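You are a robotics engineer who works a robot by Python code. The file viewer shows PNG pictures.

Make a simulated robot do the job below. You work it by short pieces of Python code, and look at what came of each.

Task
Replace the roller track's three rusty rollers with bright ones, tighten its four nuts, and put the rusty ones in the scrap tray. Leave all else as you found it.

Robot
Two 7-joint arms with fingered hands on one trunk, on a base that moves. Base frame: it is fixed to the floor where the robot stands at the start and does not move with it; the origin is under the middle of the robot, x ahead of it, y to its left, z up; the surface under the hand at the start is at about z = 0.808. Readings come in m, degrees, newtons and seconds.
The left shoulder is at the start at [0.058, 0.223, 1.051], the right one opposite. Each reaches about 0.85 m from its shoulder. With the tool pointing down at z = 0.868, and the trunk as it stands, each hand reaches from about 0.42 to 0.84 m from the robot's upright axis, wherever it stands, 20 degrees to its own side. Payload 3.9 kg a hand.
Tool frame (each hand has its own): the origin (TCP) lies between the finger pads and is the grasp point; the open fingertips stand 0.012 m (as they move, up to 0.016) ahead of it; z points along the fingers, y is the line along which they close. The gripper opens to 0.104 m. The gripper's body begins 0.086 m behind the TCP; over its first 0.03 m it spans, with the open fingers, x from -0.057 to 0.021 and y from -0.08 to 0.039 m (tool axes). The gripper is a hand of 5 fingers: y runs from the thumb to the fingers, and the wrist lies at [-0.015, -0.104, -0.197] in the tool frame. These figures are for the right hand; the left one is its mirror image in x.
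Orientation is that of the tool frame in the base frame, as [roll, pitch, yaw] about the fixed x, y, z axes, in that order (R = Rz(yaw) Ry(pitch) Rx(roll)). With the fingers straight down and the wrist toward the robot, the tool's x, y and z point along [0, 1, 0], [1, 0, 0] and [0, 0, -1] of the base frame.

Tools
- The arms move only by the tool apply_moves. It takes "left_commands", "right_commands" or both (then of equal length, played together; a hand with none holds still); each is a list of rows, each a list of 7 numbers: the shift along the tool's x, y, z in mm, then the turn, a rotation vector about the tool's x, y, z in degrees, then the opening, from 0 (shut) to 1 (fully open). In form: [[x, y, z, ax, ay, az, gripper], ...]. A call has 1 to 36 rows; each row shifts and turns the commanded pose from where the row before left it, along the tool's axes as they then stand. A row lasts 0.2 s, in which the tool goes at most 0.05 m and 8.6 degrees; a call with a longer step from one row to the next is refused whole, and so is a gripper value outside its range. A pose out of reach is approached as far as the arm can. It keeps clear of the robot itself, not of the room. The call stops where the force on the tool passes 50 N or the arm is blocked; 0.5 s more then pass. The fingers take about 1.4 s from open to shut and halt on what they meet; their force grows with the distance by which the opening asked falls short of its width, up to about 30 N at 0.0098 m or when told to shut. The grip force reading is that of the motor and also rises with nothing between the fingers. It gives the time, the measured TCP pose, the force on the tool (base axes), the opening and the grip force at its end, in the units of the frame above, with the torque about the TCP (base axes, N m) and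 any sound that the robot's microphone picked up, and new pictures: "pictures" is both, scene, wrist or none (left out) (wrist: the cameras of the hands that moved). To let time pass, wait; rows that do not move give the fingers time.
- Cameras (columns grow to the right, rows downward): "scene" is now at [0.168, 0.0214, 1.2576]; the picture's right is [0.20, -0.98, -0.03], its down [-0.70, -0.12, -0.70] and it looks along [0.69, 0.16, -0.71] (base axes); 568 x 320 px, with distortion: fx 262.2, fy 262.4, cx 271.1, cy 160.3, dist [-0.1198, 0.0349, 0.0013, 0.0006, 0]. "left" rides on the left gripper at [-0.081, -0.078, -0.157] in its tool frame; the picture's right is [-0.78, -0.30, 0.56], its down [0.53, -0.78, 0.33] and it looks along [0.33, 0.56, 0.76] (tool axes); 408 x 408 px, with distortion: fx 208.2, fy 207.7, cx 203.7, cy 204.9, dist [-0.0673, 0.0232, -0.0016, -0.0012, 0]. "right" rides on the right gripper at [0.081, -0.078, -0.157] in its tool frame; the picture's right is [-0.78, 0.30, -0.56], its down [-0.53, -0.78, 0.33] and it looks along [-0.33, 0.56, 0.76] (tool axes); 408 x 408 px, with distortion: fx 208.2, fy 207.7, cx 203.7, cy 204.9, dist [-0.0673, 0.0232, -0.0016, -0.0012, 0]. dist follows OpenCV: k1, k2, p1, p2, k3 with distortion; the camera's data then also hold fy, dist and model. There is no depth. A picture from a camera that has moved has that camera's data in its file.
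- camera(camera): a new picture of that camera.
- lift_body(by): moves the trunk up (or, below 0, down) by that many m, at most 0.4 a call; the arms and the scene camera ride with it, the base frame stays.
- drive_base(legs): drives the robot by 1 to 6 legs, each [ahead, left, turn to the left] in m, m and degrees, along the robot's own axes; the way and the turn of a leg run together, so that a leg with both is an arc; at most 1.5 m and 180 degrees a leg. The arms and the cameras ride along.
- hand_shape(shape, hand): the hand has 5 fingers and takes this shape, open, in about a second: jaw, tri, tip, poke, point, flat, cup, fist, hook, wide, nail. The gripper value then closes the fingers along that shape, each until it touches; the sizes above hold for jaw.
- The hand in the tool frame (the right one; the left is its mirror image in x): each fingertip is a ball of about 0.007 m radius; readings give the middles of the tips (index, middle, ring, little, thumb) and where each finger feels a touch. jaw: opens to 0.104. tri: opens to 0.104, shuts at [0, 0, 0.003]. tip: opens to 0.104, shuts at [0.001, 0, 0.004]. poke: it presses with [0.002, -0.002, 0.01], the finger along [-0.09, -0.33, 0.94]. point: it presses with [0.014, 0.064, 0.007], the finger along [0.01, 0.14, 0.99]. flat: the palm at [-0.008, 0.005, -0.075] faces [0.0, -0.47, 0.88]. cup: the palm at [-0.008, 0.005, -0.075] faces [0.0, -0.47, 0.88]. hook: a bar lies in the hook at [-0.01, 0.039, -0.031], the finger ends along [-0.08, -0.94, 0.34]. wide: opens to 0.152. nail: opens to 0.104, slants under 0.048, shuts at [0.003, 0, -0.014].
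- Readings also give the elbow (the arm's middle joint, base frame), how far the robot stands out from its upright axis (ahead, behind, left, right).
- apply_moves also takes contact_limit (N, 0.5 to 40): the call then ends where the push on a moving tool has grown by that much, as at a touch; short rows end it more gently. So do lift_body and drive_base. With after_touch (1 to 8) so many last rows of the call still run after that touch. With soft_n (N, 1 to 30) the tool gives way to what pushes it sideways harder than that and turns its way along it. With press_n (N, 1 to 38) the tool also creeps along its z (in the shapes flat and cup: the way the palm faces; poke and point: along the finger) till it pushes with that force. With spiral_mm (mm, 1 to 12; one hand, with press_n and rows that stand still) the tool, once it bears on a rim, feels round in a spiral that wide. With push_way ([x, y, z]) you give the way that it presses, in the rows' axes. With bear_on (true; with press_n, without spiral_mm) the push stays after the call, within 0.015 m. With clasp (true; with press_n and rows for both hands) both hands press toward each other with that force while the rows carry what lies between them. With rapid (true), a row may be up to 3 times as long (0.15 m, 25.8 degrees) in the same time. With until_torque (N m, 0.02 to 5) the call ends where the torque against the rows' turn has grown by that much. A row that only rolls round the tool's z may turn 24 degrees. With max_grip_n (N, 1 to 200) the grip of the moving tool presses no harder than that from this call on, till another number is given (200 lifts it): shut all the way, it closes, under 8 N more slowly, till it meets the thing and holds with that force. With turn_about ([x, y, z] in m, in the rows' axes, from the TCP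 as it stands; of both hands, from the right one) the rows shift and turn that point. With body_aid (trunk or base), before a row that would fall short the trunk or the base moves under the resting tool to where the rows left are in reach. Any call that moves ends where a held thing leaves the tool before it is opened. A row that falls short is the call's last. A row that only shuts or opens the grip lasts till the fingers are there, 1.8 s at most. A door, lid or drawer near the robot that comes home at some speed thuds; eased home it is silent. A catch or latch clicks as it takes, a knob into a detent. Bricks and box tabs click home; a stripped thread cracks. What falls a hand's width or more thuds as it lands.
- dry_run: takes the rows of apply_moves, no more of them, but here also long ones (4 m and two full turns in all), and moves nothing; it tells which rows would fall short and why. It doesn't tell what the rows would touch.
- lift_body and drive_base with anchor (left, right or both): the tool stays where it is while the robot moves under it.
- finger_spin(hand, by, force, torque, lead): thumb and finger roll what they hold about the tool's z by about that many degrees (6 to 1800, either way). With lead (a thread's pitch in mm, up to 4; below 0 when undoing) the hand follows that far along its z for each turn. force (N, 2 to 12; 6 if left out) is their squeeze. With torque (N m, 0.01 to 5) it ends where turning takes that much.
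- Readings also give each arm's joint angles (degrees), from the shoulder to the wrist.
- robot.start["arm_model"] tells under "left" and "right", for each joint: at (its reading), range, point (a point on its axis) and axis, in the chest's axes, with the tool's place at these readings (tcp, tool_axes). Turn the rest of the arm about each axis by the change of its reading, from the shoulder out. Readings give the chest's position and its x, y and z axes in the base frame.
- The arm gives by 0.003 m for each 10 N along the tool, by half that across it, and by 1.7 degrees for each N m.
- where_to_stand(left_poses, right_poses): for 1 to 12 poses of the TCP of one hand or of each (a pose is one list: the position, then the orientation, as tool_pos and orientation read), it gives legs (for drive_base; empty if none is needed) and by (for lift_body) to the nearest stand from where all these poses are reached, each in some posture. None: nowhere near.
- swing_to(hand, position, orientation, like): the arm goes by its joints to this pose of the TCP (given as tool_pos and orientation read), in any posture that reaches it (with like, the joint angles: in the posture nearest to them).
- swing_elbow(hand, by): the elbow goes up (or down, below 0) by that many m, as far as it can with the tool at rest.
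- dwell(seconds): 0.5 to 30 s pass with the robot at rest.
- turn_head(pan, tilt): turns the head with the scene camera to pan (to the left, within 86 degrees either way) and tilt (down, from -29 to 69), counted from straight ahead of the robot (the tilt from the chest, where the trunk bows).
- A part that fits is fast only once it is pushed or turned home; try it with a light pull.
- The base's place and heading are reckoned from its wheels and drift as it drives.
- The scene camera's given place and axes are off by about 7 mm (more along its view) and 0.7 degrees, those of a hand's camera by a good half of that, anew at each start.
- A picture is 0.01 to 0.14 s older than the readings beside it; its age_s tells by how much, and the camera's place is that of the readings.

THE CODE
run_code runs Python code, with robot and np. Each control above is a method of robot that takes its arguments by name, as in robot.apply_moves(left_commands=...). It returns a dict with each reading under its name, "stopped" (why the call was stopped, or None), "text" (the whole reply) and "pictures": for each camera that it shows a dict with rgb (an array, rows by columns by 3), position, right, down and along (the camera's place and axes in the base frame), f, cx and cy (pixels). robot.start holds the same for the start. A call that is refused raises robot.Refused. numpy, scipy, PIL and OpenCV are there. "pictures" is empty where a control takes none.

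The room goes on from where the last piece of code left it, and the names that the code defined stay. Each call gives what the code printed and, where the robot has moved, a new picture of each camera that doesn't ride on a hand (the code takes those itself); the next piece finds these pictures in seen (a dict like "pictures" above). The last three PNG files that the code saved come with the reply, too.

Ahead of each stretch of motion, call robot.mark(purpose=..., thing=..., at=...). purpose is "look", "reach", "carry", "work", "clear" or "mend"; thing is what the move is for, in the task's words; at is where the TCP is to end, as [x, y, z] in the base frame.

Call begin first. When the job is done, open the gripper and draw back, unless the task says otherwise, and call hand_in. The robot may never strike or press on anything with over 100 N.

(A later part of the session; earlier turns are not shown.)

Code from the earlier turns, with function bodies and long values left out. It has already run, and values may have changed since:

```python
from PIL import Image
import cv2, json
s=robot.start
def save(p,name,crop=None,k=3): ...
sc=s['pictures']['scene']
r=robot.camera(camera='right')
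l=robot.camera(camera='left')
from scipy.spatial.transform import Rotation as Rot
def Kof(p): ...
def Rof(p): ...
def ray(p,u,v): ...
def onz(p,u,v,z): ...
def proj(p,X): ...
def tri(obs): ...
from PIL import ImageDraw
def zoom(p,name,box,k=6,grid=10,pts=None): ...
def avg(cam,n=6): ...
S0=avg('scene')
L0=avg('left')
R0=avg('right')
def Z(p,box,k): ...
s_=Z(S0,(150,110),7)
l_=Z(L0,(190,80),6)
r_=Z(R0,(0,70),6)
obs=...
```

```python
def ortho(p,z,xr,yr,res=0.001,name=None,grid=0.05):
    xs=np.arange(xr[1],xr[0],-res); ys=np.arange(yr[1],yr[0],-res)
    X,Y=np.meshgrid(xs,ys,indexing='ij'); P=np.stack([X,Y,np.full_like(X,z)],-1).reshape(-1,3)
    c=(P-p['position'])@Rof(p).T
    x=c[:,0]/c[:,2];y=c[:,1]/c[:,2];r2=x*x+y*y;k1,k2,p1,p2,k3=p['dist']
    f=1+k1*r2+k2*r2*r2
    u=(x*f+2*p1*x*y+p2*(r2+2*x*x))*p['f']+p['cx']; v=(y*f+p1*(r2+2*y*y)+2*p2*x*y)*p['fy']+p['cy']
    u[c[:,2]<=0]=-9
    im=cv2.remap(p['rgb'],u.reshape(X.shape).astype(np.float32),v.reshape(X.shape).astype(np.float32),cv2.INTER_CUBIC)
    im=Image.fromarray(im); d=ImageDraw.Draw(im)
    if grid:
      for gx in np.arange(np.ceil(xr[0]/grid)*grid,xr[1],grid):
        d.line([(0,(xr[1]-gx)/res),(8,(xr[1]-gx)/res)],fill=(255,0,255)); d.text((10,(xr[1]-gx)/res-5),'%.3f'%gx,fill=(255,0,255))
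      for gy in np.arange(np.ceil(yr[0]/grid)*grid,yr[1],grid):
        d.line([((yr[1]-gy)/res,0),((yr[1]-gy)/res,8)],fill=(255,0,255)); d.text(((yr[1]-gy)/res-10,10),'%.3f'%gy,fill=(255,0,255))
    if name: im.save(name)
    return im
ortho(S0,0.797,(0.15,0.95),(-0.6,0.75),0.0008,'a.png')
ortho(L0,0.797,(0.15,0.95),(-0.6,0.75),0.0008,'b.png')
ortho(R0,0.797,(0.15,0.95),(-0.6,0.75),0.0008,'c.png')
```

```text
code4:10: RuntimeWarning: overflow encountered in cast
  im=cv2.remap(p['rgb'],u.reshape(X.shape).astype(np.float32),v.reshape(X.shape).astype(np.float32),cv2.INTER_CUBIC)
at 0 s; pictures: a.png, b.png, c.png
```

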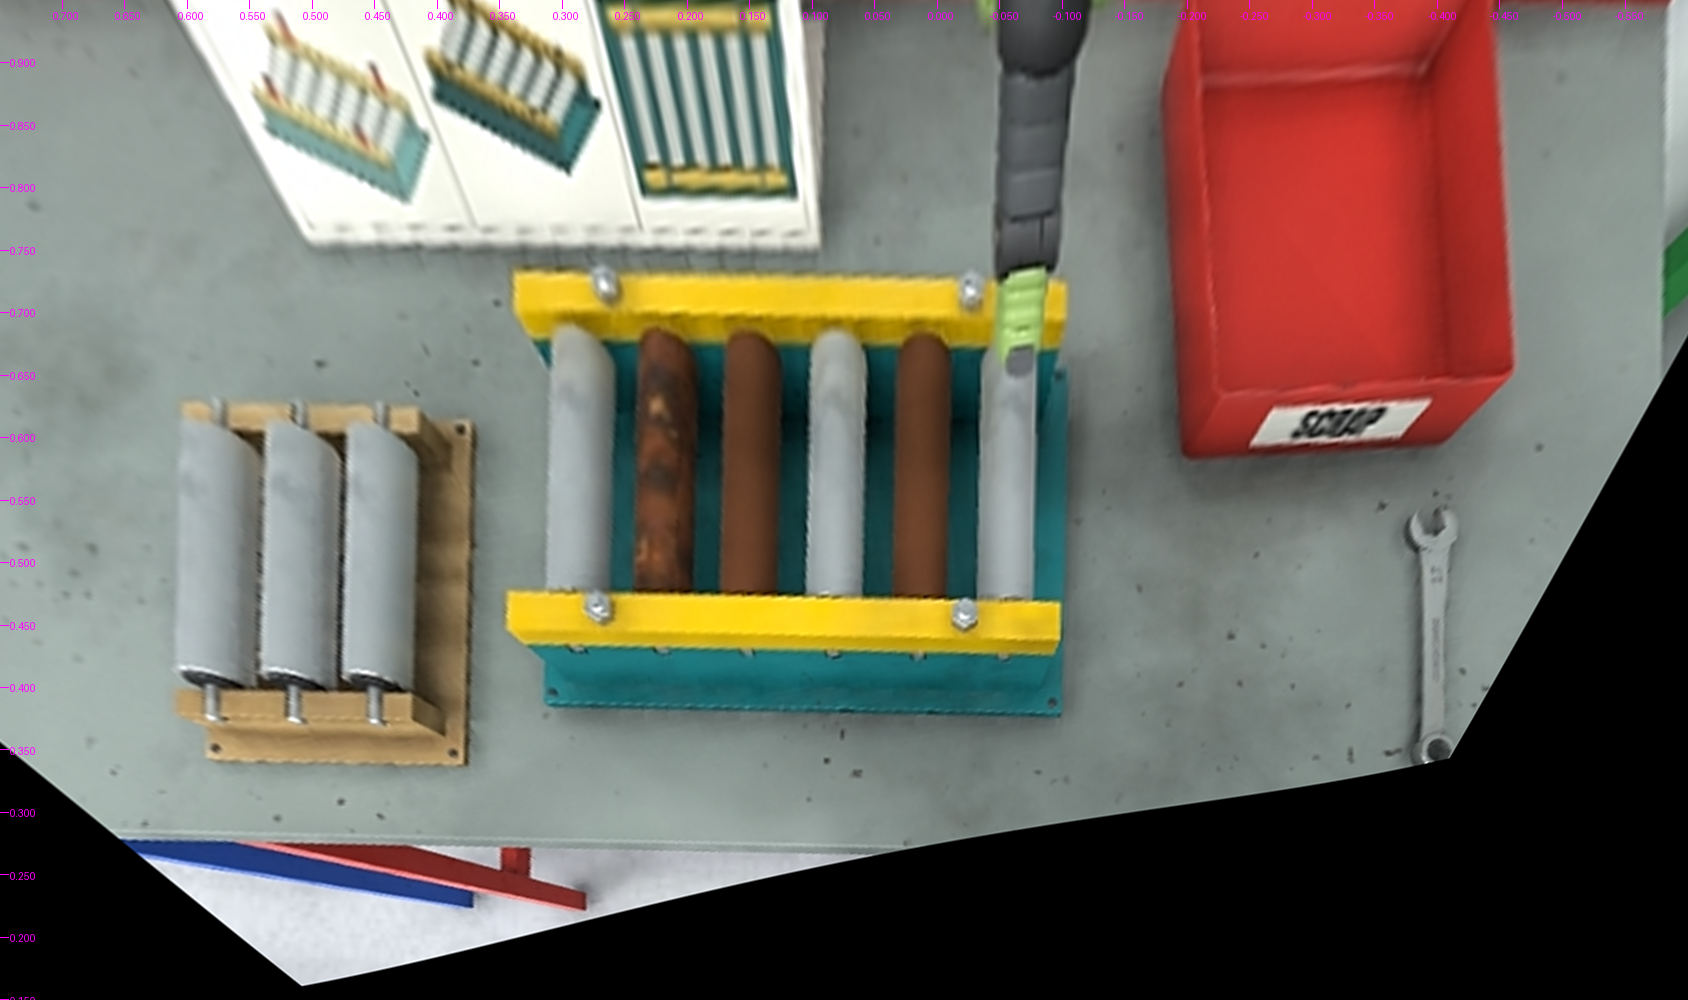

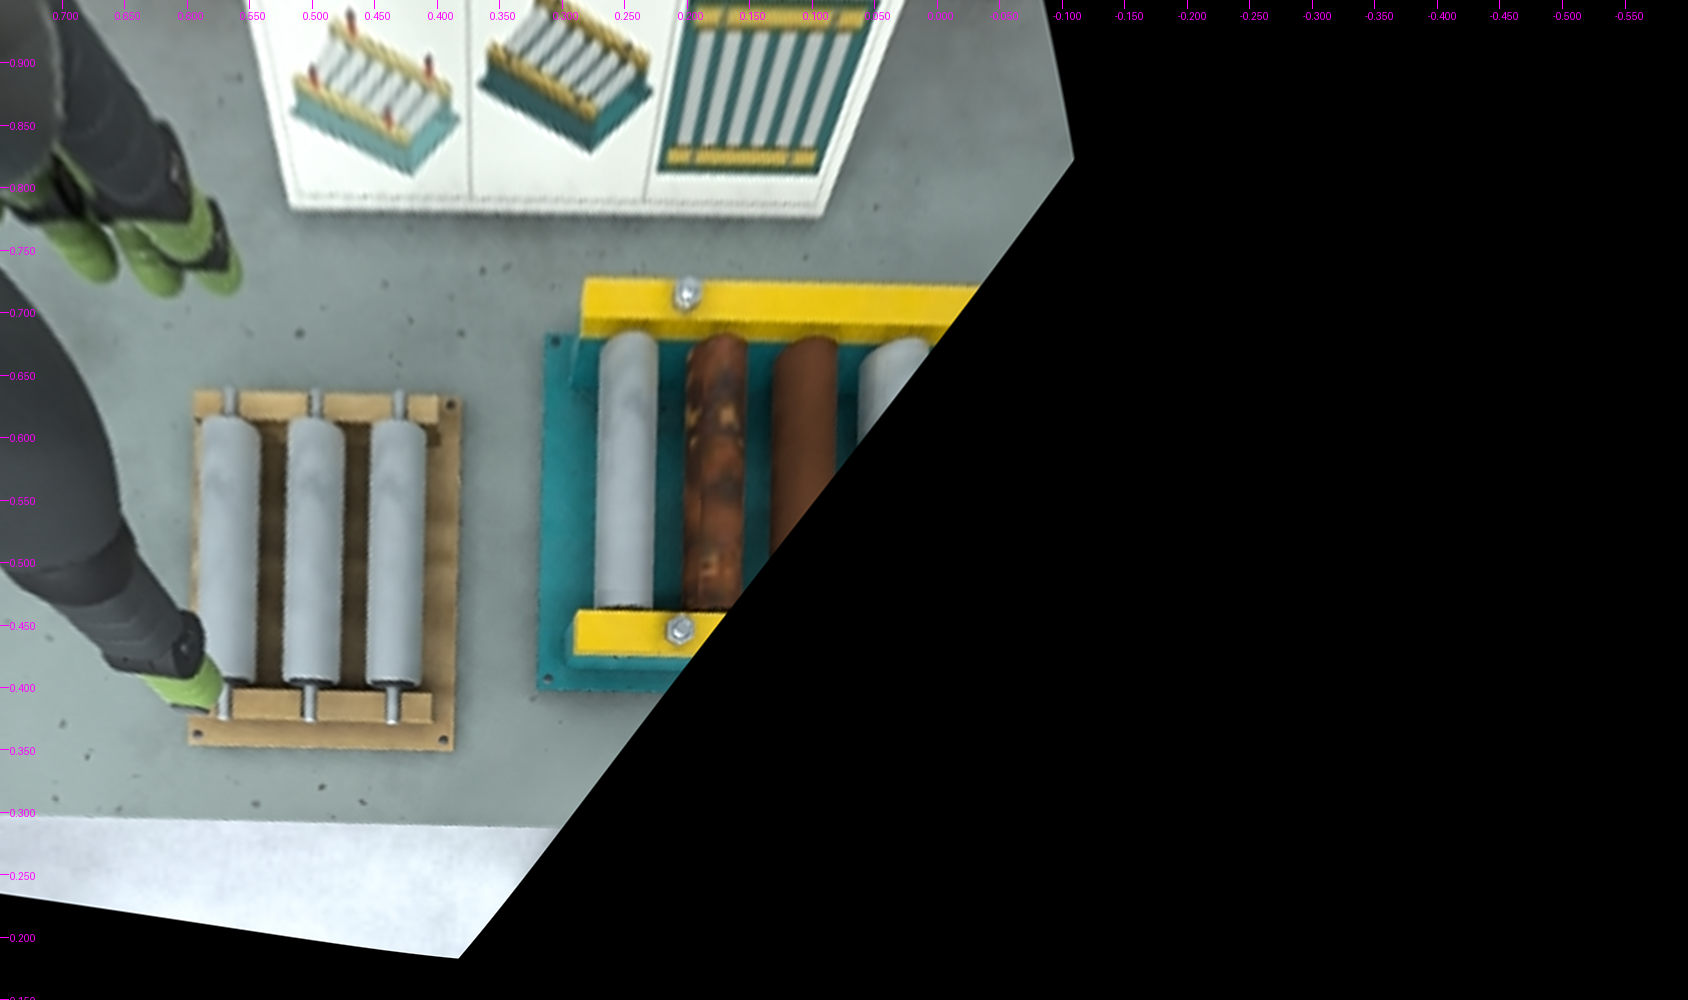

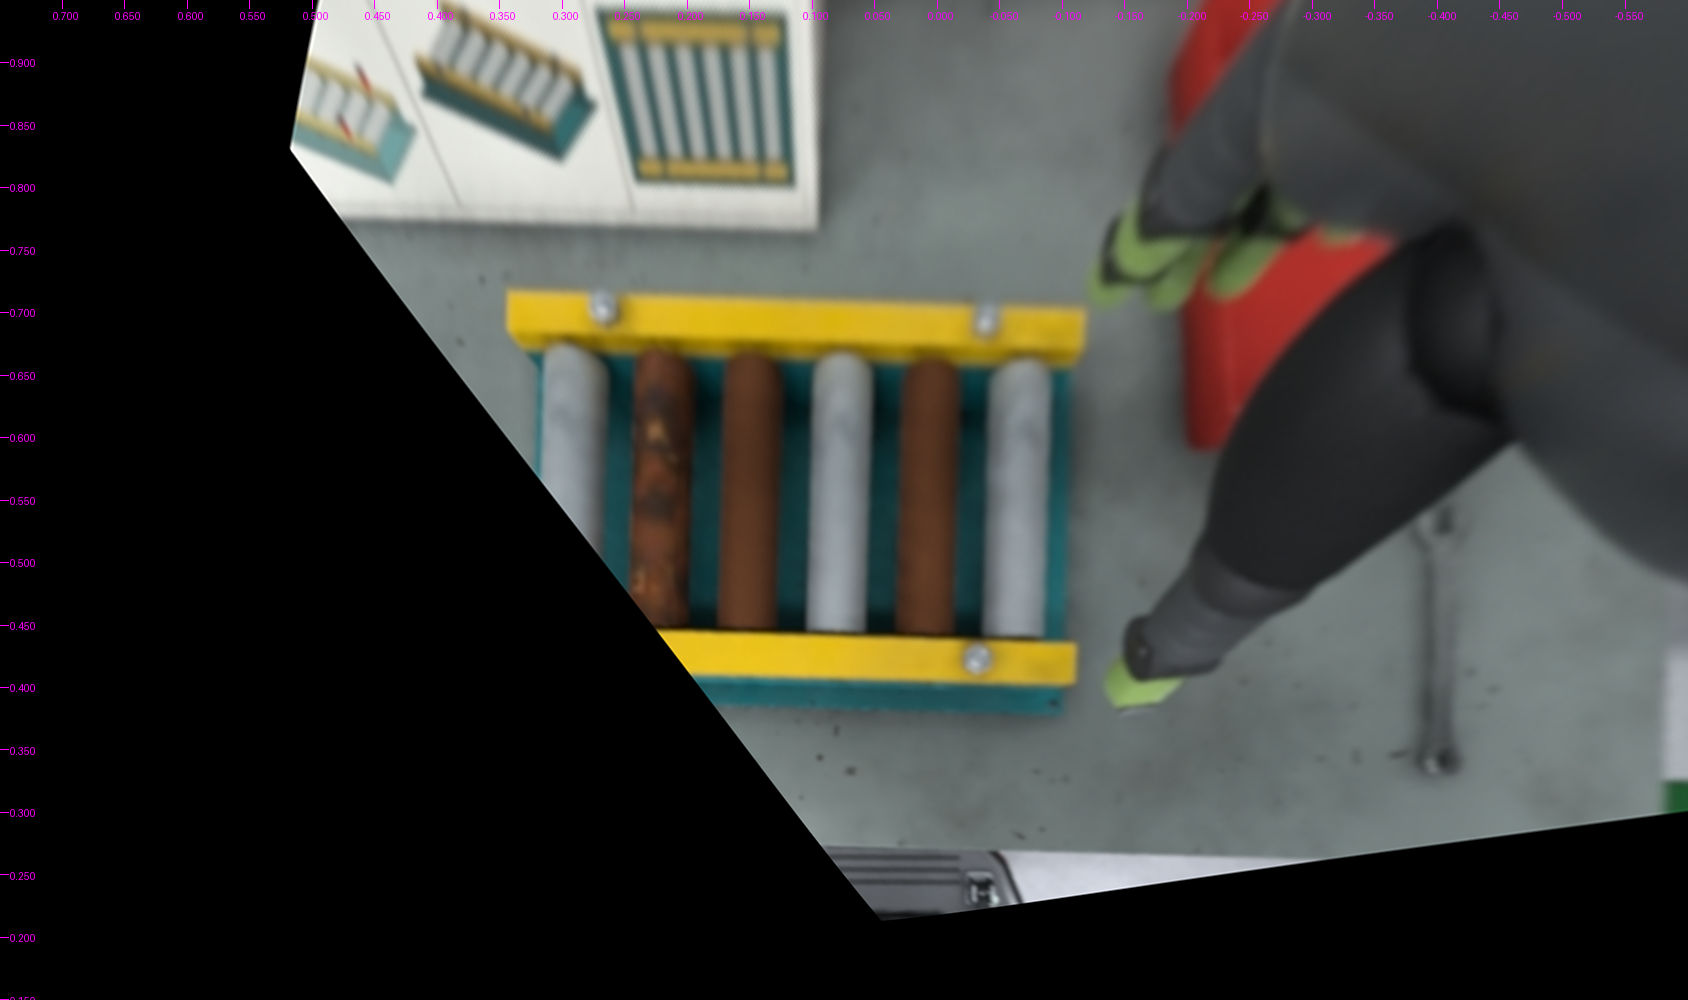

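```python
from scipy.optimize import least_squares
import pickle
def o2p(p,c,r,z=0.797): return proj(p,[0.95-r*0.0008,0.75-c*0.0008,z])[0]
def dark(p,uv,rad=3):
    g=cv2.GaussianBlur(p['rgb'].astype(np.float32).mean(2),(0,0),0.7); u,v=uv
    for it in range(4):
        iu,iv=int(round(u)),int(round(v)); w=g[iv-rad:iv+rad+1,iu-rad:iu+rad+1]
        if w.shape!=(2*rad+1,2*rad+1): return np.array(uv)
        d=np.clip(np.median(w)-w,0,None); d=np.clip(d-0.3*d.max(),0,None)
        yy,xx=np.mgrid[-rad:rad+1,-rad:rad+1]; u=iu+(d*xx).sum()/d.sum(); v=iv+(d*yy).sum()/d.sum()
    return np.array([u,v])
PIC={'S0':(S0,'scene'),'L0':(L0,'left'),'R0':(R0,'right')}
OBS=[]  # pic, point, u, v, sigma
sp={'A':dict(S0=(341,802),L0=(322,787)),'B':dict(S0=(380,817),L0=(362,802)),'C':dict(S0=(277,818),L0=(256,804)),'D':dict(S0=(319,344),L0=(299,333)),
'E':dict(S0=(466,361),L0=(461,333),R0=(460,342)),'F':dict(S0=(487,300),L0=(482,270),R0=(482,280)),'G':dict(S0=(826,761),R0=(820,757)),'H':dict(S0=(857,773),R0=(851,771)),
'I':dict(S0=(842,734),R0=(836,731)),'J':dict(S0=(1392,752),R0=(1398,754)),'K':dict(S0=(1350,755),R0=(1356,757)),
'hnl':dict(S0=(553,692),L0=(547,679)),'hnr':dict(S0=(1052,702),R0=(1053,703)),'hfl':dict(L0=(555,341)),'hfr':dict(S0=(1059,375)),
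'rnl':dict(S0=(216,748),L0=(197,734)),'rnr':dict(S0=(453,752),L0=(443,739)),'rfr':dict(S0=(460,429),L0=(450,405))}
for n,d in sp.items():
    for k,(c,rr) in d.items():
        a=o2p(PIC[k][0],c,rr); b=dark(PIC[k][0],a,2)
        if np.linalg.norm(a-b)>1: print(n,k,a,b); b=a
        OBS.append((k,n,b[0],b[1],0.35))
nm={id(S0):'S0',id(L0):'L0',id(R0):'R0'}
for n in obs:
    if n[:2] in('nb','fb') or n in('FL','FR','NL','NR'):
        for p,u,v in obs[n]: OBS.append((nm[id(p)],n,u,v,0.6))
for n,d in {'sh_r':dict(S0=(821,249),L0=(822,216),R0=(818,231)),'sh_l':dict(S0=(308,245),L0=(290,209))}.items():
    for k,(c,rr) in d.items(): OBS.append((k,n,*o2p(PIC[k][0],c,rr),0.7))
# model: track frame: origin centre, X ahead, Y left
P0=dict(zt=0.805,cx=0.53,cy=0.11,yaw=0.02,sx=0.115,sy=0.125,zs=0.877,bl=0.19,bw=0.014,zb=0.865,hx=0.135,hy=0.2,zp=0.81,zr=0.81)
def TW(P,x,y,z):
    c,s=np.cos(P['yaw']),np.sin(P['yaw']); return np.array([P['cx']+c*x-s*y,P['cy']+s*x+c*y,z])
def modelpt(P,n):
    if n in('FL','FR','NL','NR'): return TW(P,P['sx']*(1 if n[0]=='F' else -1),P['sy']*(1 if n[1]=='L' else -1),P['zs'])
    if n[:3] in('nb_','fb_'):
        a=n.split('_'); return TW(P,P['sx']*(1 if n[0]=='f' else -1)+P['bw']*(1 if a[2]=='far' else -1),P['bl']*(1 if a[1]=='l' else -1),P['zb'])
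    if n in('hnl','hnr','hfl','hfr'): return TW(P,P['hx']*(1 if n[1]=='f' else -1),P['hy']*(1 if n[2]=='l' else -1),P['zp'])
def zof(P,n):
    if n in('rnl','rnr','rfr','rfl'): return P['zr']
    if len(n)==1 or n.startswith('t_'): return P['zt']
def corr(p,c):
    R=Rof(p); U,_,Vt=np.linalg.svd(R); R=U@Vt
    q=dict(p); q['position']=np.array(p['position'])+R.T@c[3:6]; R2=Rot.from_rotvec(c[:3]).as_matrix().T@R
    q['right'],q['down'],q['along']=R2; return q
CAL={k:np.zeros(6) for k in('scene','left','right')}; FREE={}; PP={}
SIG={'scene':np.r_[[np.radians(.5)]*3,.005,.005,.008],'left':np.r_[[np.radians(.3)]*3,.003,.003,.004],'right':np.r_[[np.radians(.3)]*3,.003,.003,.004]}
PRI=[]  # extra residual functions of (P, points)
def BA(verbose=True,picsig=(np.radians(0.06),0.0004)):
    global P0
    keys=list(P0); names=sorted({o[1] for o in OBS if modelpt(P0,o[1]) is None}); pics=sorted({o[0] for o in OBS})
    for n in names:
        if n not in FREE:
            oo=[(PIC[o[0]][0],o[2],o[3]) for o in OBS if o[1]==n]; z=zof(P0,n)
            FREE[n]=onz(*oo[0],z) if z is not None else tri(oo)[0]
    x0=np.r_[[P0[k] for k in keys],np.concatenate([CAL[k] for k in CAL]),np.concatenate([FREE[n] for n in names]),np.zeros(6*len(pics))]
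    byp={k:[o for o in OBS if o[0]==k] for k in pics}
    def un(x):
        P=dict(zip(keys,x)); i=len(keys); C={k:x[i+6*j:i+6*j+6] for j,k in enumerate(CAL)}; i+=18
        F={n:x[i+3*j:i+3*j+3] for j,n in enumerate(names)}; i+=3*len(names)
        return P,C,F,{k:x[i+6*j:i+6*j+6] for j,k in enumerate(pics)}
    def f(x):
        P,C,F,E=un(x); res=[]
        for k in pics:
            p,cam=PIC[k]; q=corr(p,C[cam]+E[k]); oo=byp[k]
            X=[F[o[1]] if o[1] in F else modelpt(P,o[1]) for o in oo]
            res.append(((proj(q,X)-np.array([o[2:4] for o in oo]))/np.array([[o[4]] for o in oo])).ravel())
        for k in C: res.append(C[k]/SIG[k])
        for k in E: res.append(E[k]/np.r_[[picsig[0]]*3,[picsig[1]]*3])
        for n in names:
            z=zof(P,n)
            if z is not None: res.append([(F[n][2]-z)/0.0001])
        for g in PRI: res.append(np.atleast_1d(g(P,F)))
        res.append([(P[k]-P0[k])/0.1 for k in keys])
        return np.concatenate(res)
    so=least_squares(f,x0,x_scale=0.001,loss='soft_l1',f_scale=2.0); P0,C,F,E=un(so.x); CAL.update(C); FREE.update(F); PP.update(E)
    sd=np.sqrt(np.diag(np.linalg.pinv(so.jac.T@so.jac)))
    if verbose:
        print('cost',so.cost,'n',len(so.fun)); print({k:'%.4f±%.4f'%(P0[k],sd[i]) for i,k in enumerate(keys)})
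        for k in C: print(k,np.degrees(C[k][:3]),C[k][3:]*1000)
        rr=so.fun; i=0
        for k in pics:
            for o in byp[k]:
                if np.hypot(*rr[i:i+2])>3: print('out',o[:2],rr[i:i+2]*o[4])
                i+=2
BA()
for n in('NL','NR','FL','FR'): print(n,modelpt(P0,n))
```

```text
D S0 [152.944  130.6523] [150.4652 134.1256]
E S0 [186.9252 137.4825] [189.1372 138.    ]
F S0 [199.1721 127.282 ] [201.4047 128.0263]
J S0 [531.7792 309.2947] [530.6532 309.4925]
J R0 [240.1655 367.0538] [245.5467 368.5112]
hnl L0 [349.4138 242.7657] [349.2275 241.5518]
hfr S0 [363.1146 160.6052] [358.117  163.4541]
cost 54.589814632604046 n 196
{'zt': '0.7907±0.0079', 'cx': '0.5288±0.0042', 'cy': '0.1071±0.0027', 'yaw': '-0.0259±0.0039', 'sx': '0.1110±0.0017', 'sy': '0.1252±0.0020', 'zs': '0.8766±0.0066', 'bl': '0.1921±0.0030', 'bw': '0.0132±0.0004', 'zb': '0.8698±0.0066', 'hx': '0.1328±0.0021', 'hy': '0.2043±0.0032', 'zp': '0.7988±0.0077', 'zr': '0.7947±0.0079'}
scene [0.0057 0.2505 0.332 ] [-2.308  -6.5562 -9.3046]
left [-0.1712 -0.0332  0.3641] [ 2.0217  3.1474 -0.0751]
right [-0.0236 -0.0137 -0.2522] [ 1.2279 -1.3086  3.3544]
out ('L0', 'D') [-0.1471 -2.8017]
out ('S0', 'D') [-0.4616  1.2121]
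out ('S0', 'E') [1.7141 0.1948]
out ('S0', 'F') [1.5299 0.3001]
NL [0.4211 0.2352 0.8766]
NR [ 0.4146 -0.0152  0.8766]
FL [0.643  0.2294 0.8766]
FR [ 0.6365 -0.021   0.8766]
at 0 s; pictures: none, as the robot has not moved
```

```python
for i,o in enumerate(OBS):
    if o[0]=='S0' and o[1] in('D','E','F'): OBS[i]=(o[0],o[1],*dark(S0,o[2:4],2),0.35)
BA()
ST=dict(robot.start)
def upd(r):
    for k,v in r.items():
        if k not in('pictures',): ST[k]=v
    return r
def RM(o): return Rot.from_euler('xyz',o,degrees=True).as_matrix()
def down(psi): return RM([180,0,90+psi])
def pose(h): return np.array(ST[h+'_tool_pos'],float),RM(ST[h+'_orientation'])
CMD={h:pose(h) for h in('left','right')}; GR={'left':1.,'right':1.}
def rows_to(p0,R0,g0,wps,step=0.04,astep=7.5,nmin=1):
    # wps: (pos, R or None, grip or None[, n])
    out=[]
    for w in wps:
        p1=np.array(w[0],float); R1=R0 if len(w)<2 or w[1] is None else w[1]; g1=g0 if len(w)<3 or w[2] is None else w[2]
        rv=Rot.from_matrix(R0.T@R1).as_rotvec()
        n=max(nmin,int(np.ceil(np.linalg.norm(p1-p0)/step-1e-6)),int(np.ceil(np.degrees(np.linalg.norm(rv))/astep-1e-6)))
        if len(w)>3: n=max(n,w[3])
        R=R0
        for i in range(n):
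            out.append([*(R.T@(p1-p0)/n*1000),*np.degrees(rv/n),g0+(g1-g0)*(i+1)/n]); R=R@Rot.from_rotvec(rv/n).as_matrix()
        p0,R0,g0=p1,R1,g1
    return [[float(v) for v in r] for r in out]
def dry(h,wps):
    rows=rows_to(*pose(h),1.,wps,step=1,astep=170)
    return robot.dry_run(**{h+'_commands':rows})['text']
zn=0.876
for h,n,p,psi in [('right','NR',(0.415,-0.015,zn),0),('right','NR',(0.415,-0.015,zn),30),('right','FR',(0.637,-0.021,zn),0),('left','NL',(0.421,0.235,zn),0),('left','FL',(0.643,0.229,zn),0),
  ('right','nearbar',(0.418,0.11,0.865),0),('left','nearbar',(0.418,0.11,0.865),0),('right','farbar',(0.64,0.104,0.865),0),('right','roller2',(0.53,0.2,0.85),88),('right','roller5',(0.53,0.01,0.85),88),('left','roller5',(0.53,0.01,0.85),-92),('left','rack',(0.49,0.55,0.83),-92),('right','tray',(0.73,-0.3,0.83),88),('right','span',(0.44,-0.4,0.81),88)]:
    p=np.array(p); print(h,n,psi,dry(h,[(p+[0,0,.1],down(psi)),(p,)]))
```

```text
cost 18.52458541471616 n 196
{'zt': '0.7937±0.0076', 'cx': '0.5282±0.0042', 'cy': '0.1074±0.0026', 'yaw': '-0.0256±0.0038', 'sx': '0.1106±0.0017', 'sy': '0.1244±0.0019', 'zs': '0.8794±0.0063', 'bl': '0.1909±0.0029', 'bw': '0.0131±0.0004', 'zb': '0.8725±0.0064', 'hx': '0.1321±0.0020', 'hy': '0.2027±0.0031', 'zp': '0.8024±0.0074', 'zr': '0.7990±0.0076'}
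scene [0.3444 0.1278 0.3151] [-1.6363 -4.9076 -8.816 ]
left [-0.1434  0.0962  0.2675] [ 1.5514  2.5008 -0.6938]
right [ 0.0362  0.0354 -0.188 ] [ 0.7188 -1.2581  3.657 ]
right NR 0 every row is in reach
right fingertips at the last pose, as now bent (base frame): [[0.472, -0.01, 0.874], [0.473, -0.027, 0.873], [0.473, -0.044, 0.877], [0.471, -0.059, 0.896], [0.355, -0.016, 0.875]]
right NR 30 every row is in reach
right fingertips at the last pose, as now bent (base frame): [[0.461, 0.018, 0.874], [0.47, 0.004, 0.873], [0.479, -0.011, 0.877], [0.485, -0.025, 0.896], [0.363, -0.045, 0.875]]
right FR 0 every row is in reach
right fingertips at the last pose, as now bent (base frame): [[0.694, -0.016, 0.875], [0.695, -0.033, 0.874], [0.695, -0.05, 0.878], [0.693, -0.065, 0.897], [0.577, -0.022, 0.875]]
left NL 0 every row is in reach
left fingertips at the last pose, as now bent (base frame): [[0.477, 0.227, 0.874], [0.478, 0.244, 0.873], [0.479, 0.261, 0.877], [0.476, 0.276, 0.896], [0.36, 0.233, 0.875]]
left FL 0 every row is in reach
left fingertips at the last pose, as now bent (base frame): [[0.699, 0.221, 0.875], [0.7, 0.238, 0.874], [0.701, 0.255, 0.878], [0.698, 0.27, 0.897], [0.582, 0.227, 0.875]]
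right nearbar 0 every row is in reach
right fingertips at the last pose, as now bent (base frame): [[0.475, 0.115, 0.863], [0.476, 0.098, 0.862], [0.476, 0.081, 0.866], [0.474, 0.066, 0.885], [0.358, 0.109, 0.864]]
left nearbar 0 every row is in reach
left fingertips at the last pose, as now bent (base frame): [[0.474, 0.102, 0.863], [0.475, 0.119, 0.862], [0.476, 0.136, 0.866], [0.473, 0.151, 0.885], [0.357, 0.108, 0.864]]
right farbar 0 every row is in reach
right fingertips at the last pose, as now bent (base frame): [[0.697, 0.109, 0.864], [0.698, 0.092, 0.863], [0.698, 0.075, 0.867], [0.696, 0.06, 0.886], [0.58, 0.103, 0.865]]
right roller2 88 right hand would fall short: row 1, 2 (row 1: joint 7 at its end (1 is at the shoulder); short by 0.062 m and 21.0 degrees; another posture of the arm reaches the last pose; with body_aid the robot looks for a place from which the rows are in reach)
right fingertips at the last pose, as now bent (base frame): [[0.525, 0.257, 0.849], [0.542, 0.258, 0.848], [0.559, 0.257, 0.852], [0.574, 0.255, 0.871], [0.527, 0.14, 0.849]]
right roller5 88 right hand would fall short: row 1, 2 (row 1: joint 7 at its end (1 is at the shoulder); short by 0.047 m and 25.0 degrees; another posture of the arm reaches the last pose; with body_aid the robot looks for a place from which the rows are in reach)
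right fingertips at the last pose, as now bent (base frame): [[0.525, 0.067, 0.848], [0.542, 0.068, 0.847], [0.559, 0.067, 0.851], [0.574, 0.065, 0.87], [0.527, -0.05, 0.849]]
left roller5 -92 every row is in reach
left fingertips at the last pose, as now bent (base frame): [[0.52, -0.05, 0.848], [0.537, -0.051, 0.847], [0.554, -0.053, 0.851], [0.569, -0.05, 0.87], [0.53, 0.067, 0.849]]
left rack -92 every row is in reach
left fingertips at the last pose, as now bent (base frame): [[0.481, 0.491, 0.828], [0.498, 0.489, 0.827], [0.515, 0.487, 0.831], [0.53, 0.49, 0.85], [0.491, 0.607, 0.829]]
right tray 88 right hand would fall short: row 1, 2 (row 1: joint 7 at its end (1 is at the shoulder); short by 0.232 m and 47.0 degrees; no clear posture reaches the last pose from here; it does with the base 0.1 m ahead and 0.0 to the left and the trunk moved by -0.15; with body_aid the robot looks for a place from which the rows are in reach)
right fingertips at the last pose, as now bent (base frame): [[0.725, -0.243, 0.828], [0.742, -0.242, 0.827], [0.759, -0.243, 0.831], [0.774, -0.245, 0.85], [0.727, -0.36, 0.829]]
right span 88 right hand would fall short: row 1, 2 (row 1: joint 7 at its end (1 is at the shoulder); short by 0.198 m and 41.0 degrees; another posture of the arm reaches the last pose; with body_aid the robot looks for a place from which the rows are in reach)
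right fingertips at the last pose, as now bent (base frame): [[0.435, -0.343, 0.807], [0.452, -0.342, 0.806], [0.469, -0.343, 0.81], [0.484, -0.345, 0.829], [0.437, -0.46, 0.808]]
at 0 s; pictures: scene
```

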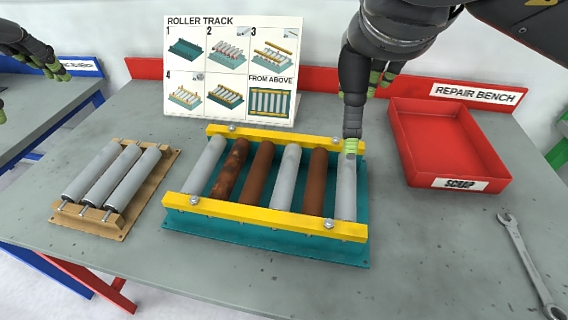

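```python
AM=robot.start['arm_model']
def chest(): return np.array(ST['chest position']),np.array(ST['chest axes']).T
def FK(h,q,ch=None,full=False):
    m=AM[h]; R=np.eye(3); t=np.zeros(3); pts=[]
    for i in range(7):
        a=np.array(m['axis'][i]);a=a/np.linalg.norm(a); p=np.array(m['point'][i]); pts.append(R@p+t)
        Ri=Rot.from_rotvec(a*np.radians(q[i]-m['at'][i])).as_matrix(); ti=p-Ri@p
        t=R@ti+t; R=R@Ri
    cp,cR=ch or chest()
    P=cp+cR@(R@np.array(m['tcp'])+t); RR=cR@R@np.array(m['tool_axes']).T
    if full: return P,RR,[cp+cR@p for p in pts]
    return P,RR
for h in('left','right'): print(FK(h,ST[h+'_joint angles'],full=True),pose(h))
def IK(h,p,R,q0,ch=None,w=0.0003):
    rg=np.array(AM[h]['range']); q0=np.clip(q0,rg[:,0]+.1,rg[:,1]-.1); mid=rg.mean(1); half=(rg[:,1]-rg[:,0])/2
    def f(q):
        P,RR=FK(h,q,ch); return np.r_[(P-p)*10,Rot.from_matrix(R.T@RR).as_rotvec()*2,w*30*((q-mid)/half)**3]
    so=least_squares(f,q0,bounds=(rg[:,0],rg[:,1]),max_nfev=80); P,RR,pts=FK(h,so.x,ch,True)
    return so.x,np.linalg.norm(P-p),np.degrees(Rot.from_matrix(R.T@RR).magnitude()),pts[3]
def allIK(h,p,R,n=14,ch=None):
    rg=np.array(AM[h]['range']); rng=np.random.default_rng(0); out=[]
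    for i in range(n):
        q,e,a,el=IK(h,p,R,rng.uniform(rg[:,0]*.8,rg[:,1]*.8),ch)
        if e<.003 and a<1 and all(np.abs(q-o[0]).max()>25 for o in out): out.append((q,el))
    return out
for h,n,p,psi in [('right','NR',(0.415,-0.015,zn),0),('right','FR',(0.637,-0.021,zn),0),('right','rol',(0.53,0.01,0.85),88),('right','rol',(0.53,0.2,0.85),88),('right','tray',(0.70,-0.3,0.83),88),('right','tray',(0.70,-0.3,0.83),45),('right','tray',(0.70,-0.3,0.83),-92),('left','NL',(0.421,0.235,zn),0),('left','rol',(0.53,0.01,0.85),-92)]:
    print(h,n,psi)
    for q,el in allIK(h,np.array(p),down(psi)): print('   ',q.round(0),el)
```

```text
(array([0.4101, 0.4407, 1.1037]), array([[ 0.0003,  1.    ,  0.0016],
       [ 1.    , -0.0004,  0.0008],
       [ 0.0009,  0.0016, -1.    ]]), [array([0.0577, 0.1536, 1.0499]), array([0.0577, 0.2231, 1.0499]), array([0.0883, 0.3162, 1.0419]), array([0.17  , 0.5314, 1.0404]), array([0.219 , 0.5193, 1.1255]), array([0.3054, 0.4556, 1.3008]), array([0.3386, 0.4556, 1.257 ])]) (array([0.4125, 0.4433, 1.1026]), array([[-0.0017,  1.    , -0.0017],
       [ 1.    ,  0.0017, -0.    ],
       [ 0.    , -0.0017, -1.    ]]))
(array([ 0.4353, -0.0145,  1.0864]), array([[ 0.0009,  1.    , -0.0003],
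       [ 1.    , -0.0009,  0.0013],
       [ 0.0014, -0.0003, -1.    ]]), [array([ 0.0577, -0.1535,  1.0499]), array([ 0.0578, -0.223 ,  1.0498]), array([ 0.1463, -0.2528,  1.0801]), array([ 0.3556, -0.3054,  1.1603]), array([ 0.3599, -0.2176,  1.2056]), array([ 0.3309, -0.0296,  1.2837]), array([ 0.364 , -0.0296,  1.2398])]) (array([ 0.4373, -0.012 ,  1.0859]), array([[ 0.    ,  1.    , -0.0035],
       [ 1.    , -0.    , -0.0017],
       [-0.0017, -0.0035, -1.    ]]))
right NR 0
    [ 118.   21. -102.  127.   65.  -86.  109.] [ 0.3557 -0.3206  1.1467]
    [ 122.   20. -106.  127. -114.   82.  -69.] [ 0.3504 -0.3159  1.1657]
right FR 0
    [105.  16. -93.  79.  61. -73.  68.] [ 0.3766 -0.2959  1.0762]
    [ 68.  -3. -32.  79.   9. -99.  33.] [ 0.3461 -0.1958  0.8956]
    [ 110.   16. -101.   79. -114.   69. -109.] [ 0.3742 -0.2928  1.1017]
right rol 88
    [ 106.   24. -100.   83.  -61.   53.  141.] [ 0.3636 -0.3384  1.0788]
    [  73.   15.  -48.   82. -101.   87.  146.] [ 0.3508 -0.2933  0.92  ]
    [ 85.  22. -69.  82.  94. -72. -33.] [ 0.3606 -0.3291  0.9812]
right rol 88
    [101.  -7. -94.  54. -68.  55. 147.] [ 0.3799 -0.1613  1.0575]
    [ 93.  -8. -78.  54.  95. -64. -30.] [ 0.3778 -0.1584  1.0174]
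right tray 88
right tray 45
    [ 95.  36. -83.  43. -70.  62. 135.] [ 0.334  -0.399   1.0299]
    [ 99.  -5.  95.  43. -56. -83. -86.] [ 0.3858 -0.2154  1.0457]
    [ 85.  33. -54.  43.  86. -71. -44.] [ 0.336  -0.3863  0.9897]
right tray -92
    [ 95.  -6.  50.   8.  93.  91. -90.] [ 0.3851 -0.206   1.036 ]
    [  98.    2. -103.    9. -114.   93.  -81.] [ 0.3855 -0.2122  1.0391]
    [  96.   -6.   73.    8. -110.  -90.   91.] [ 0.3852 -0.2061  1.0373]
    [ 94.  -1. -17.   8. -20. -95.  93.] [ 0.3853 -0.2096  1.035 ]
    [ 94.  -4.  22.   8. -59. -93.  91.] [ 0.3852 -0.2074  1.0351]
    [ 94.   0. -42.   9.   5. -95.  95.] [ 0.3854 -0.211   1.0355]
    [ 96.   1. -70.   9.  33. -95.  97.] [ 0.3854 -0.2119  1.037 ]
left NL 0
    [-28. 121.  36. 139.  62. -58.  84.] [0.1797 0.4977 1.1818]
    [ 65.  63. -46. 139.  56. -94.  62.] [0.1975 0.5097 0.9719]
    [ 102.   70.  -87.  139. -120.   80. -109.] [0.1884 0.5241 1.0558]
    [ 97.  70. -82. 139.  59. -81.  70.] [0.1892 0.5238 1.0477]
left rol -92
    [103.  26. -95.  82. -61.  58. 135.] [0.3599 0.3502 1.0649]
    [ 75.  18. -50.  82. -96.  87. 141.] [0.3502 0.3098 0.9288]
    [ 85.  24. -68.  82.  97. -75. -39.] [0.3569 0.3386 0.98  ]
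at 0 s; pictures: none, as the robot has not moved
```

```python
KEYS=['tool_pos','orientation','contact_force','torque','grip_width','grip_force']
def show(r,hs=('left','right'),tips=False):
    print('t',r.get('clock'),'stopped:',r.get('stopped'))
    for h in hs:
        print(h,*[f"{k}={r.get(h+'_'+k)}" for k in KEYS])
        if tips: print('  tips',r.get(h+'_fingertips'),'q',r.get(h+'_joint angles'))
    for ln in r['text'].split('\n'):
        if not any(ln.startswith(a) for a in('clock','left_tool','right_tool','left_orient','right_orient','left_contact','right_contact','left_torque','right_torque','left_grip','right_grip','left_shape','right_shape','left_fingertips','right_fingertips','left_joint','right_joint','left_elbow','right_elbow','trunk travel','robot x','stands out','chest','head pan')): print('  |',ln)
def sync(h): CMD[h]=pose(h)
def mv(left=None,right=None,step=0.04,astep=7.5,quiet=False,tips=False,**kw):
    W={h:w for h,w in(('left',left),('right',right)) if w}
    rows={h:rows_to(*CMD[h],GR[h],w,step,astep) for h,w in W.items()}
    n=max(len(v) for v in rows.values())
    for h in rows: rows[h]+=[[0,0,0,0,0,0,rows[h][-1][6]]]*(n-len(rows[h]))
    kw.setdefault('pictures','none')
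    r=upd(robot.apply_moves(**{h+'_commands':v for h,v in rows.items()},**kw))
    for h,w in W.items():
        R=CMD[h][1]
        for x in w:
            if len(x)>1 and x[1] is not None: R=x[1]
        CMD[h]=(np.array(w[-1][0],float),R); GR[h]=rows[h][-1][6]
        if r['stopped'] or 'press_n' in kw or 'soft_n' in kw: sync(h)
    if not quiet: show(r,tuple(W),tips)
    return r
robot.mark(purpose='reach',thing='nuts',at=[0.415,-0.015,0.93])
r=upd(robot.hand_shape(shape='nail',hand='right')); r=upd(robot.hand_shape(shape='nail',hand='left')); print(r['text'])
sync('left');sync('right')
r=mv(left=[((0.60,0.27,1.0),down(0),0.5,7),((0.640,0.229,0.94),down(0),0.3,3)],right=[((0.415,-0.016,0.94),down(0),0.3,10)],tips=True)
L1=avg('left');R1=avg('right');S1=avg('scene')
save(L1,'a.png',k=3);save(R1,'b.png',k=3)
```

```text
clock: 1.8
left_tool_pos: [0.4121, 0.4431, 1.1026]
left_orientation: [-179.9, 0.1, 90.1]
left_contact_force: [-0.9, 0.7, -0.5]
left_torque: [-0.01, 0.0, -0.01]
left_grip_width: 0.1035
left_grip_force: 0.0
left_shape: nail
left_fingertips: [[0.0003, 0.0582, 0.0025], [0.0089, -0.0048, -0.042], [0.0248, -0.0078, -0.05], [0.0362, -0.009, -0.0559], [-0.0005, -0.0594, 0.0024]]
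left_joint angles: [85.0, 71.2, -16.8, 103.4, 80.0, -115.4, 20.1]
left_elbow: [0.1706, 0.5307, 1.0419]
right_tool_pos: [0.4375, -0.012, 1.0859]
right_orientation: [-179.8, 0.1, 90.0]
right_contact_force: [-0.3, 0.2, -0.8]
right_torque: [0.01, -0.03, 0.0]
right_grip_width: 0.1041
right_grip_force: 0.0
right_shape: nail
right_fingertips: [[-0.0001, 0.0584, 0.0018], [-0.0091, -0.0032, -0.0464], [-0.0246, -0.0063, -0.0551], [-0.0371, -0.0082, -0.0611], [0.0007, -0.0603, 0.002]]
right_joint angles: [118.4, 17.6, -65.0, 106.7, -102.1, 112.8, -97.2]
right_elbow: [0.3543, -0.3047, 1.1595]
trunk travel left (down, up): [-0.175, 0.216]
robot x, y, heading: [0.001, -0.0022, -0.1]
stands out: [0.504, 0.424, 0.605, 0.371]
chest position: [0.0198, 0.002, 1.0559]
chest axes: [[0.9858, -0.0003, -0.1679], [0.0, 1.0, -0.0018], [0.1679, 0.0018, 0.9858]]
head pan, tilt: [11.7, 35.8]
t 5.0 stopped: None
left tool_pos=[0.6376, 0.2282, 0.9412] orientation=[-180.0, 0.0, 90.1] contact_force=[0.2, -1.4, -0.1] torque=[0.01, -0.01, 0.03] grip_width=0.0309 grip_force=0.2
  tips [[-0.0017, 0.0227, -0.0133], [0.0098, -0.0039, -0.0477], [0.0253, -0.0065, -0.0549], [0.037, -0.009, -0.0617], [-0.0003, -0.0234, -0.0154]] q [85.6, 37.4, -51.3, 87.9, 51.7, -90.0, 36.6]
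right tool_pos=[0.4132, -0.0183, 0.9401] orientation=[-179.8, 0.1, 90.0] contact_force=[-0.2, -0.2, -0.1] torque=[-0.02, 0.04, 0.0] grip_width=0.0311 grip_force=0.2
  tips [[0.0018, 0.0222, -0.0138], [-0.0091, -0.0032, -0.0464], [-0.0246, -0.0063, -0.0551], [-0.0368, -0.0077, -0.0622], [0.0019, -0.0229, -0.0154]] q [117.9, 23.0, -88.9, 125.4, -107.7, 94.8, -78.6]
  | left joints allow a turn about the tool's z of: [100.0, -110.0]
  | right joints allow a turn about the tool's z of: [300.0, -70.0]
at 5 s; pictures: scene, a.png, b.png
```

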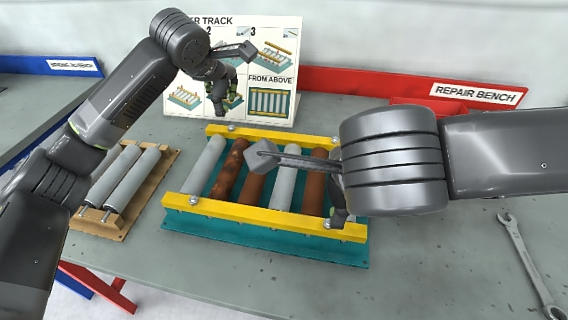

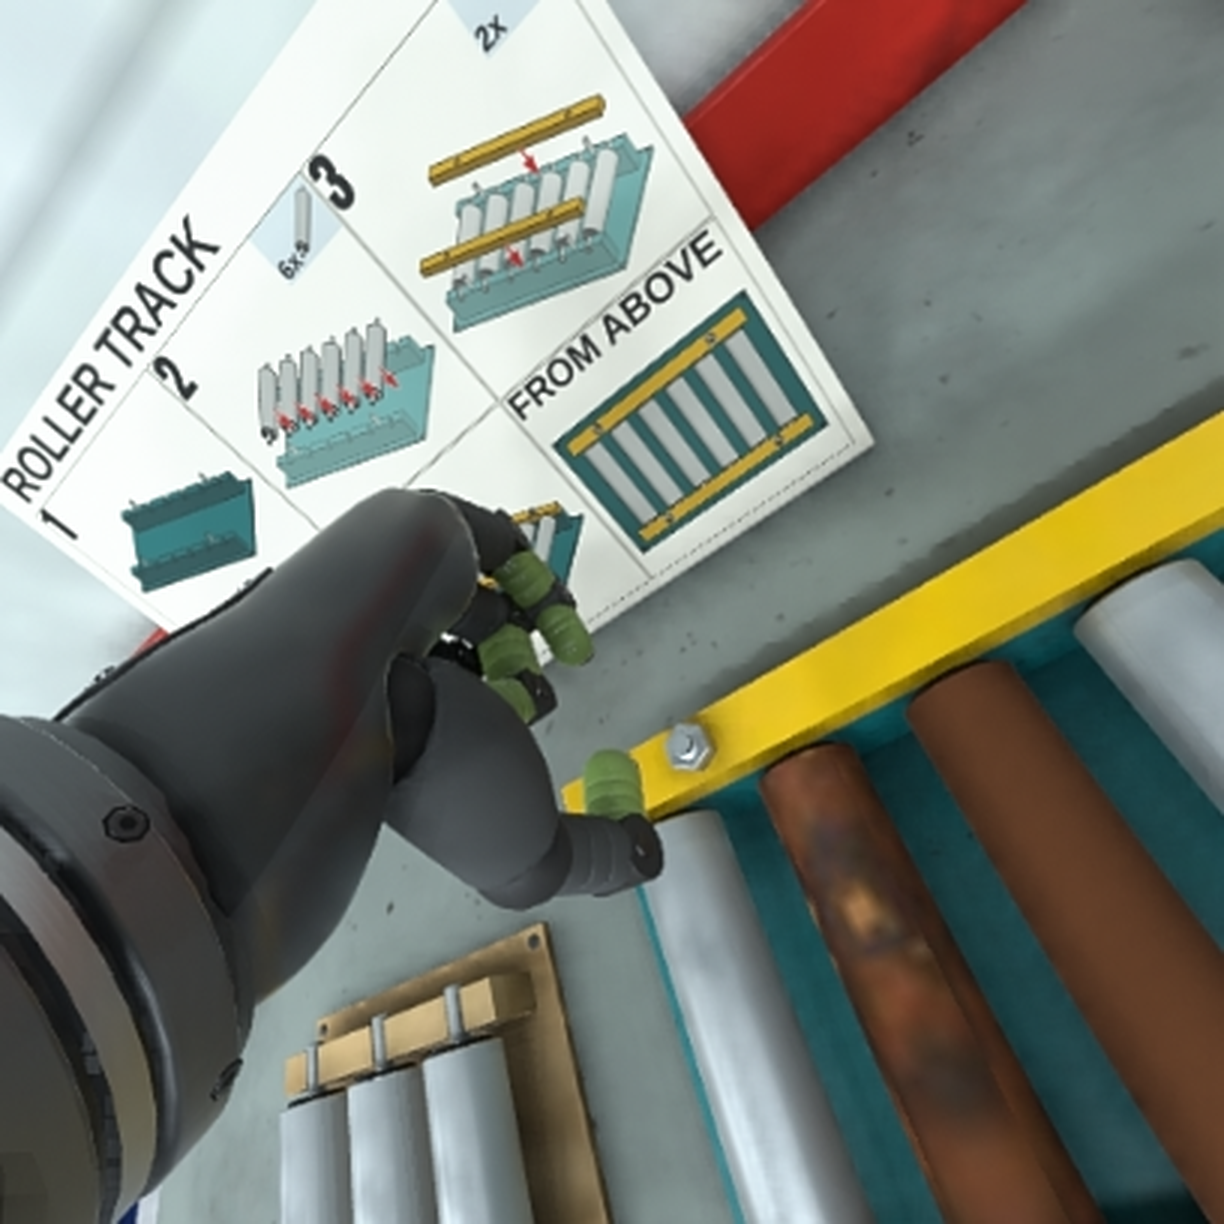

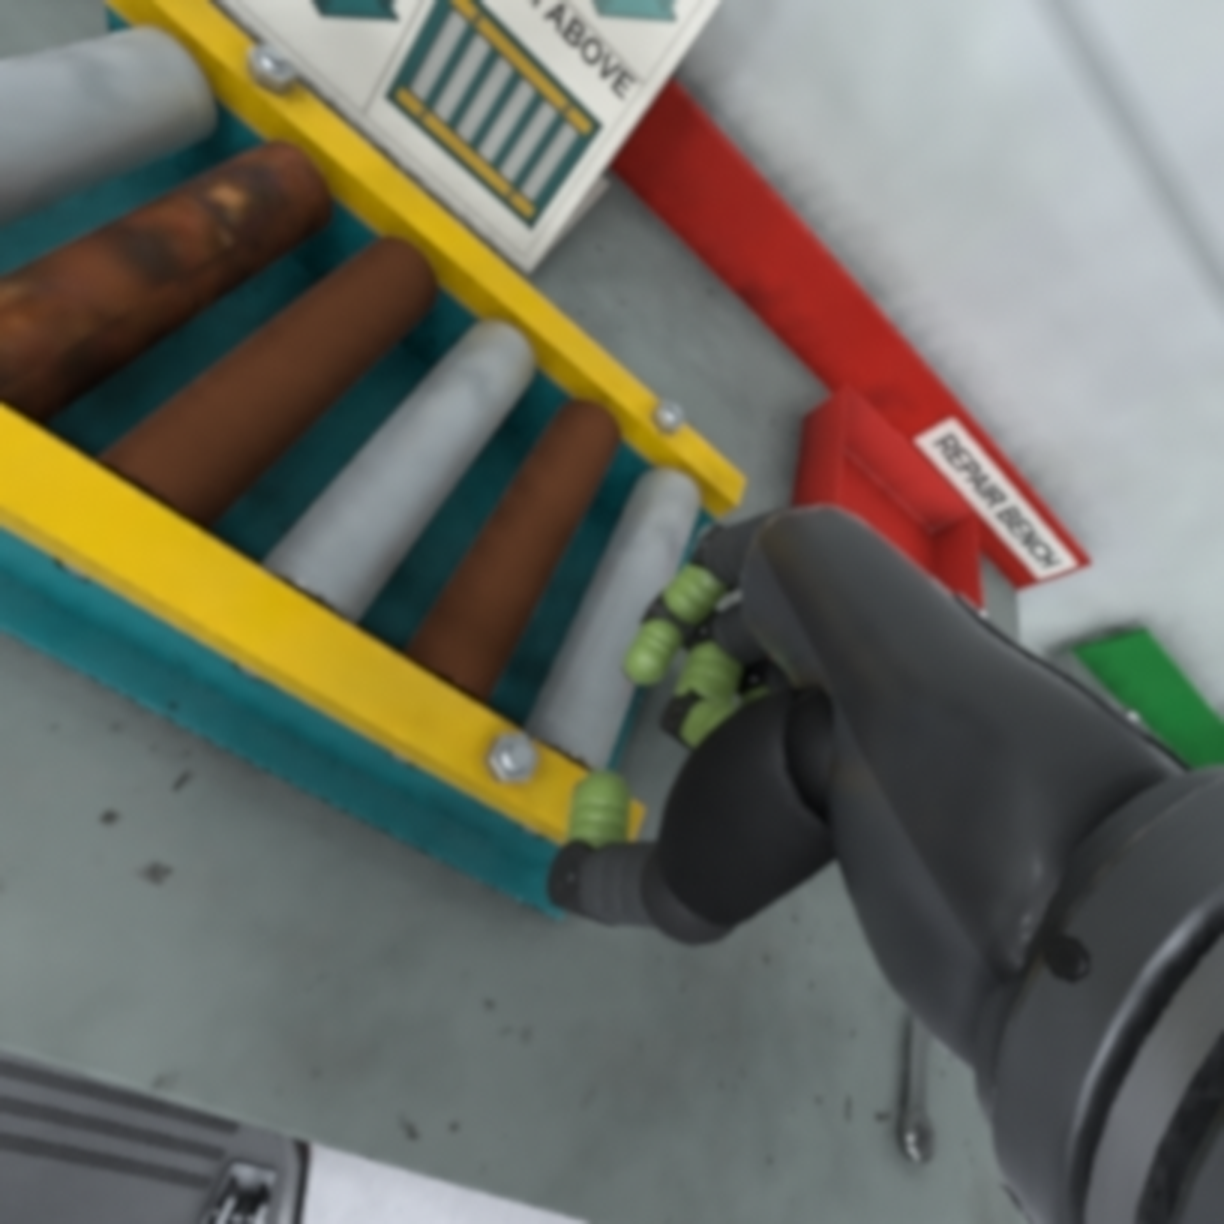

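```python
for h in('left','right'): print(FK(h,ST[h+'_joint angles'])[0],pose(h)[0],ST['chest position'],ST['robot x, y, heading'])
PIC.update(L1=(L1,'left'),R1=(R1,'right'),S1=(S1,'scene'))
def cp(p,cam): return corr(p,CAL[cam])
def allpts():
    d=dict(FREE)
    for n in ['FL','FR','NL','NR','hnl','hnr','hfl','hfr']+[a+b+c for a in('nb_','fb_') for b in('l_','r_') for c in('far','near')]: d[n]=modelpt(P0,n)
    return d
def tipsW(h):
    p,R=pose(h); return p+np.array(ST[h+'_fingertips'])@R.T
def overlay(k,name,box,kk=5,extra=None):
    p,cam=PIC[k]; q=cp(p,cam); d=allpts(); d.update(extra or {})
    d={n:x for n,x in d.items() if (x-q['position'])@q['along']>0.05}
    uv=proj(q,list(d.values())); im=zoom(p,None,box,kk,10,uv); dr=ImageDraw.Draw(im)
    for n,(u,v) in zip(d,uv): dr.text(((u-box[0])*kk+8,(v-box[1])*kk+4),n,fill=(255,0,0))
    im.save(name)
tl=tipsW('left');tr=tipsW('right')
overlay('L1','a.png',(80,120,330,408),5,{'i':tl[0],'t':tl[4]})
overlay('R1','b.png',(0,0,260,320),5,{'i':tr[0],'t':tr[4]})
print(L1['position'],R1['position'],S1['position'],S0['position'])
```

```text
[0.6371 0.2255 0.9428] [0.6376 0.2282 0.9412] [0.0212, 0.0006, 1.0566] [0.001, -0.0022, -0.1]
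[ 0.4125 -0.0193  0.941 ] [ 0.4132 -0.0183  0.9401] [0.0212, 0.0006, 1.0566] [0.001, -0.0022, -0.1]
[0.5614 0.1445 1.0975] [0.3368 0.064  1.096 ] [0.169  0.02   1.2576] [0.168  0.0214 1.2576]
at 5 s; pictures: a.png, b.png
```

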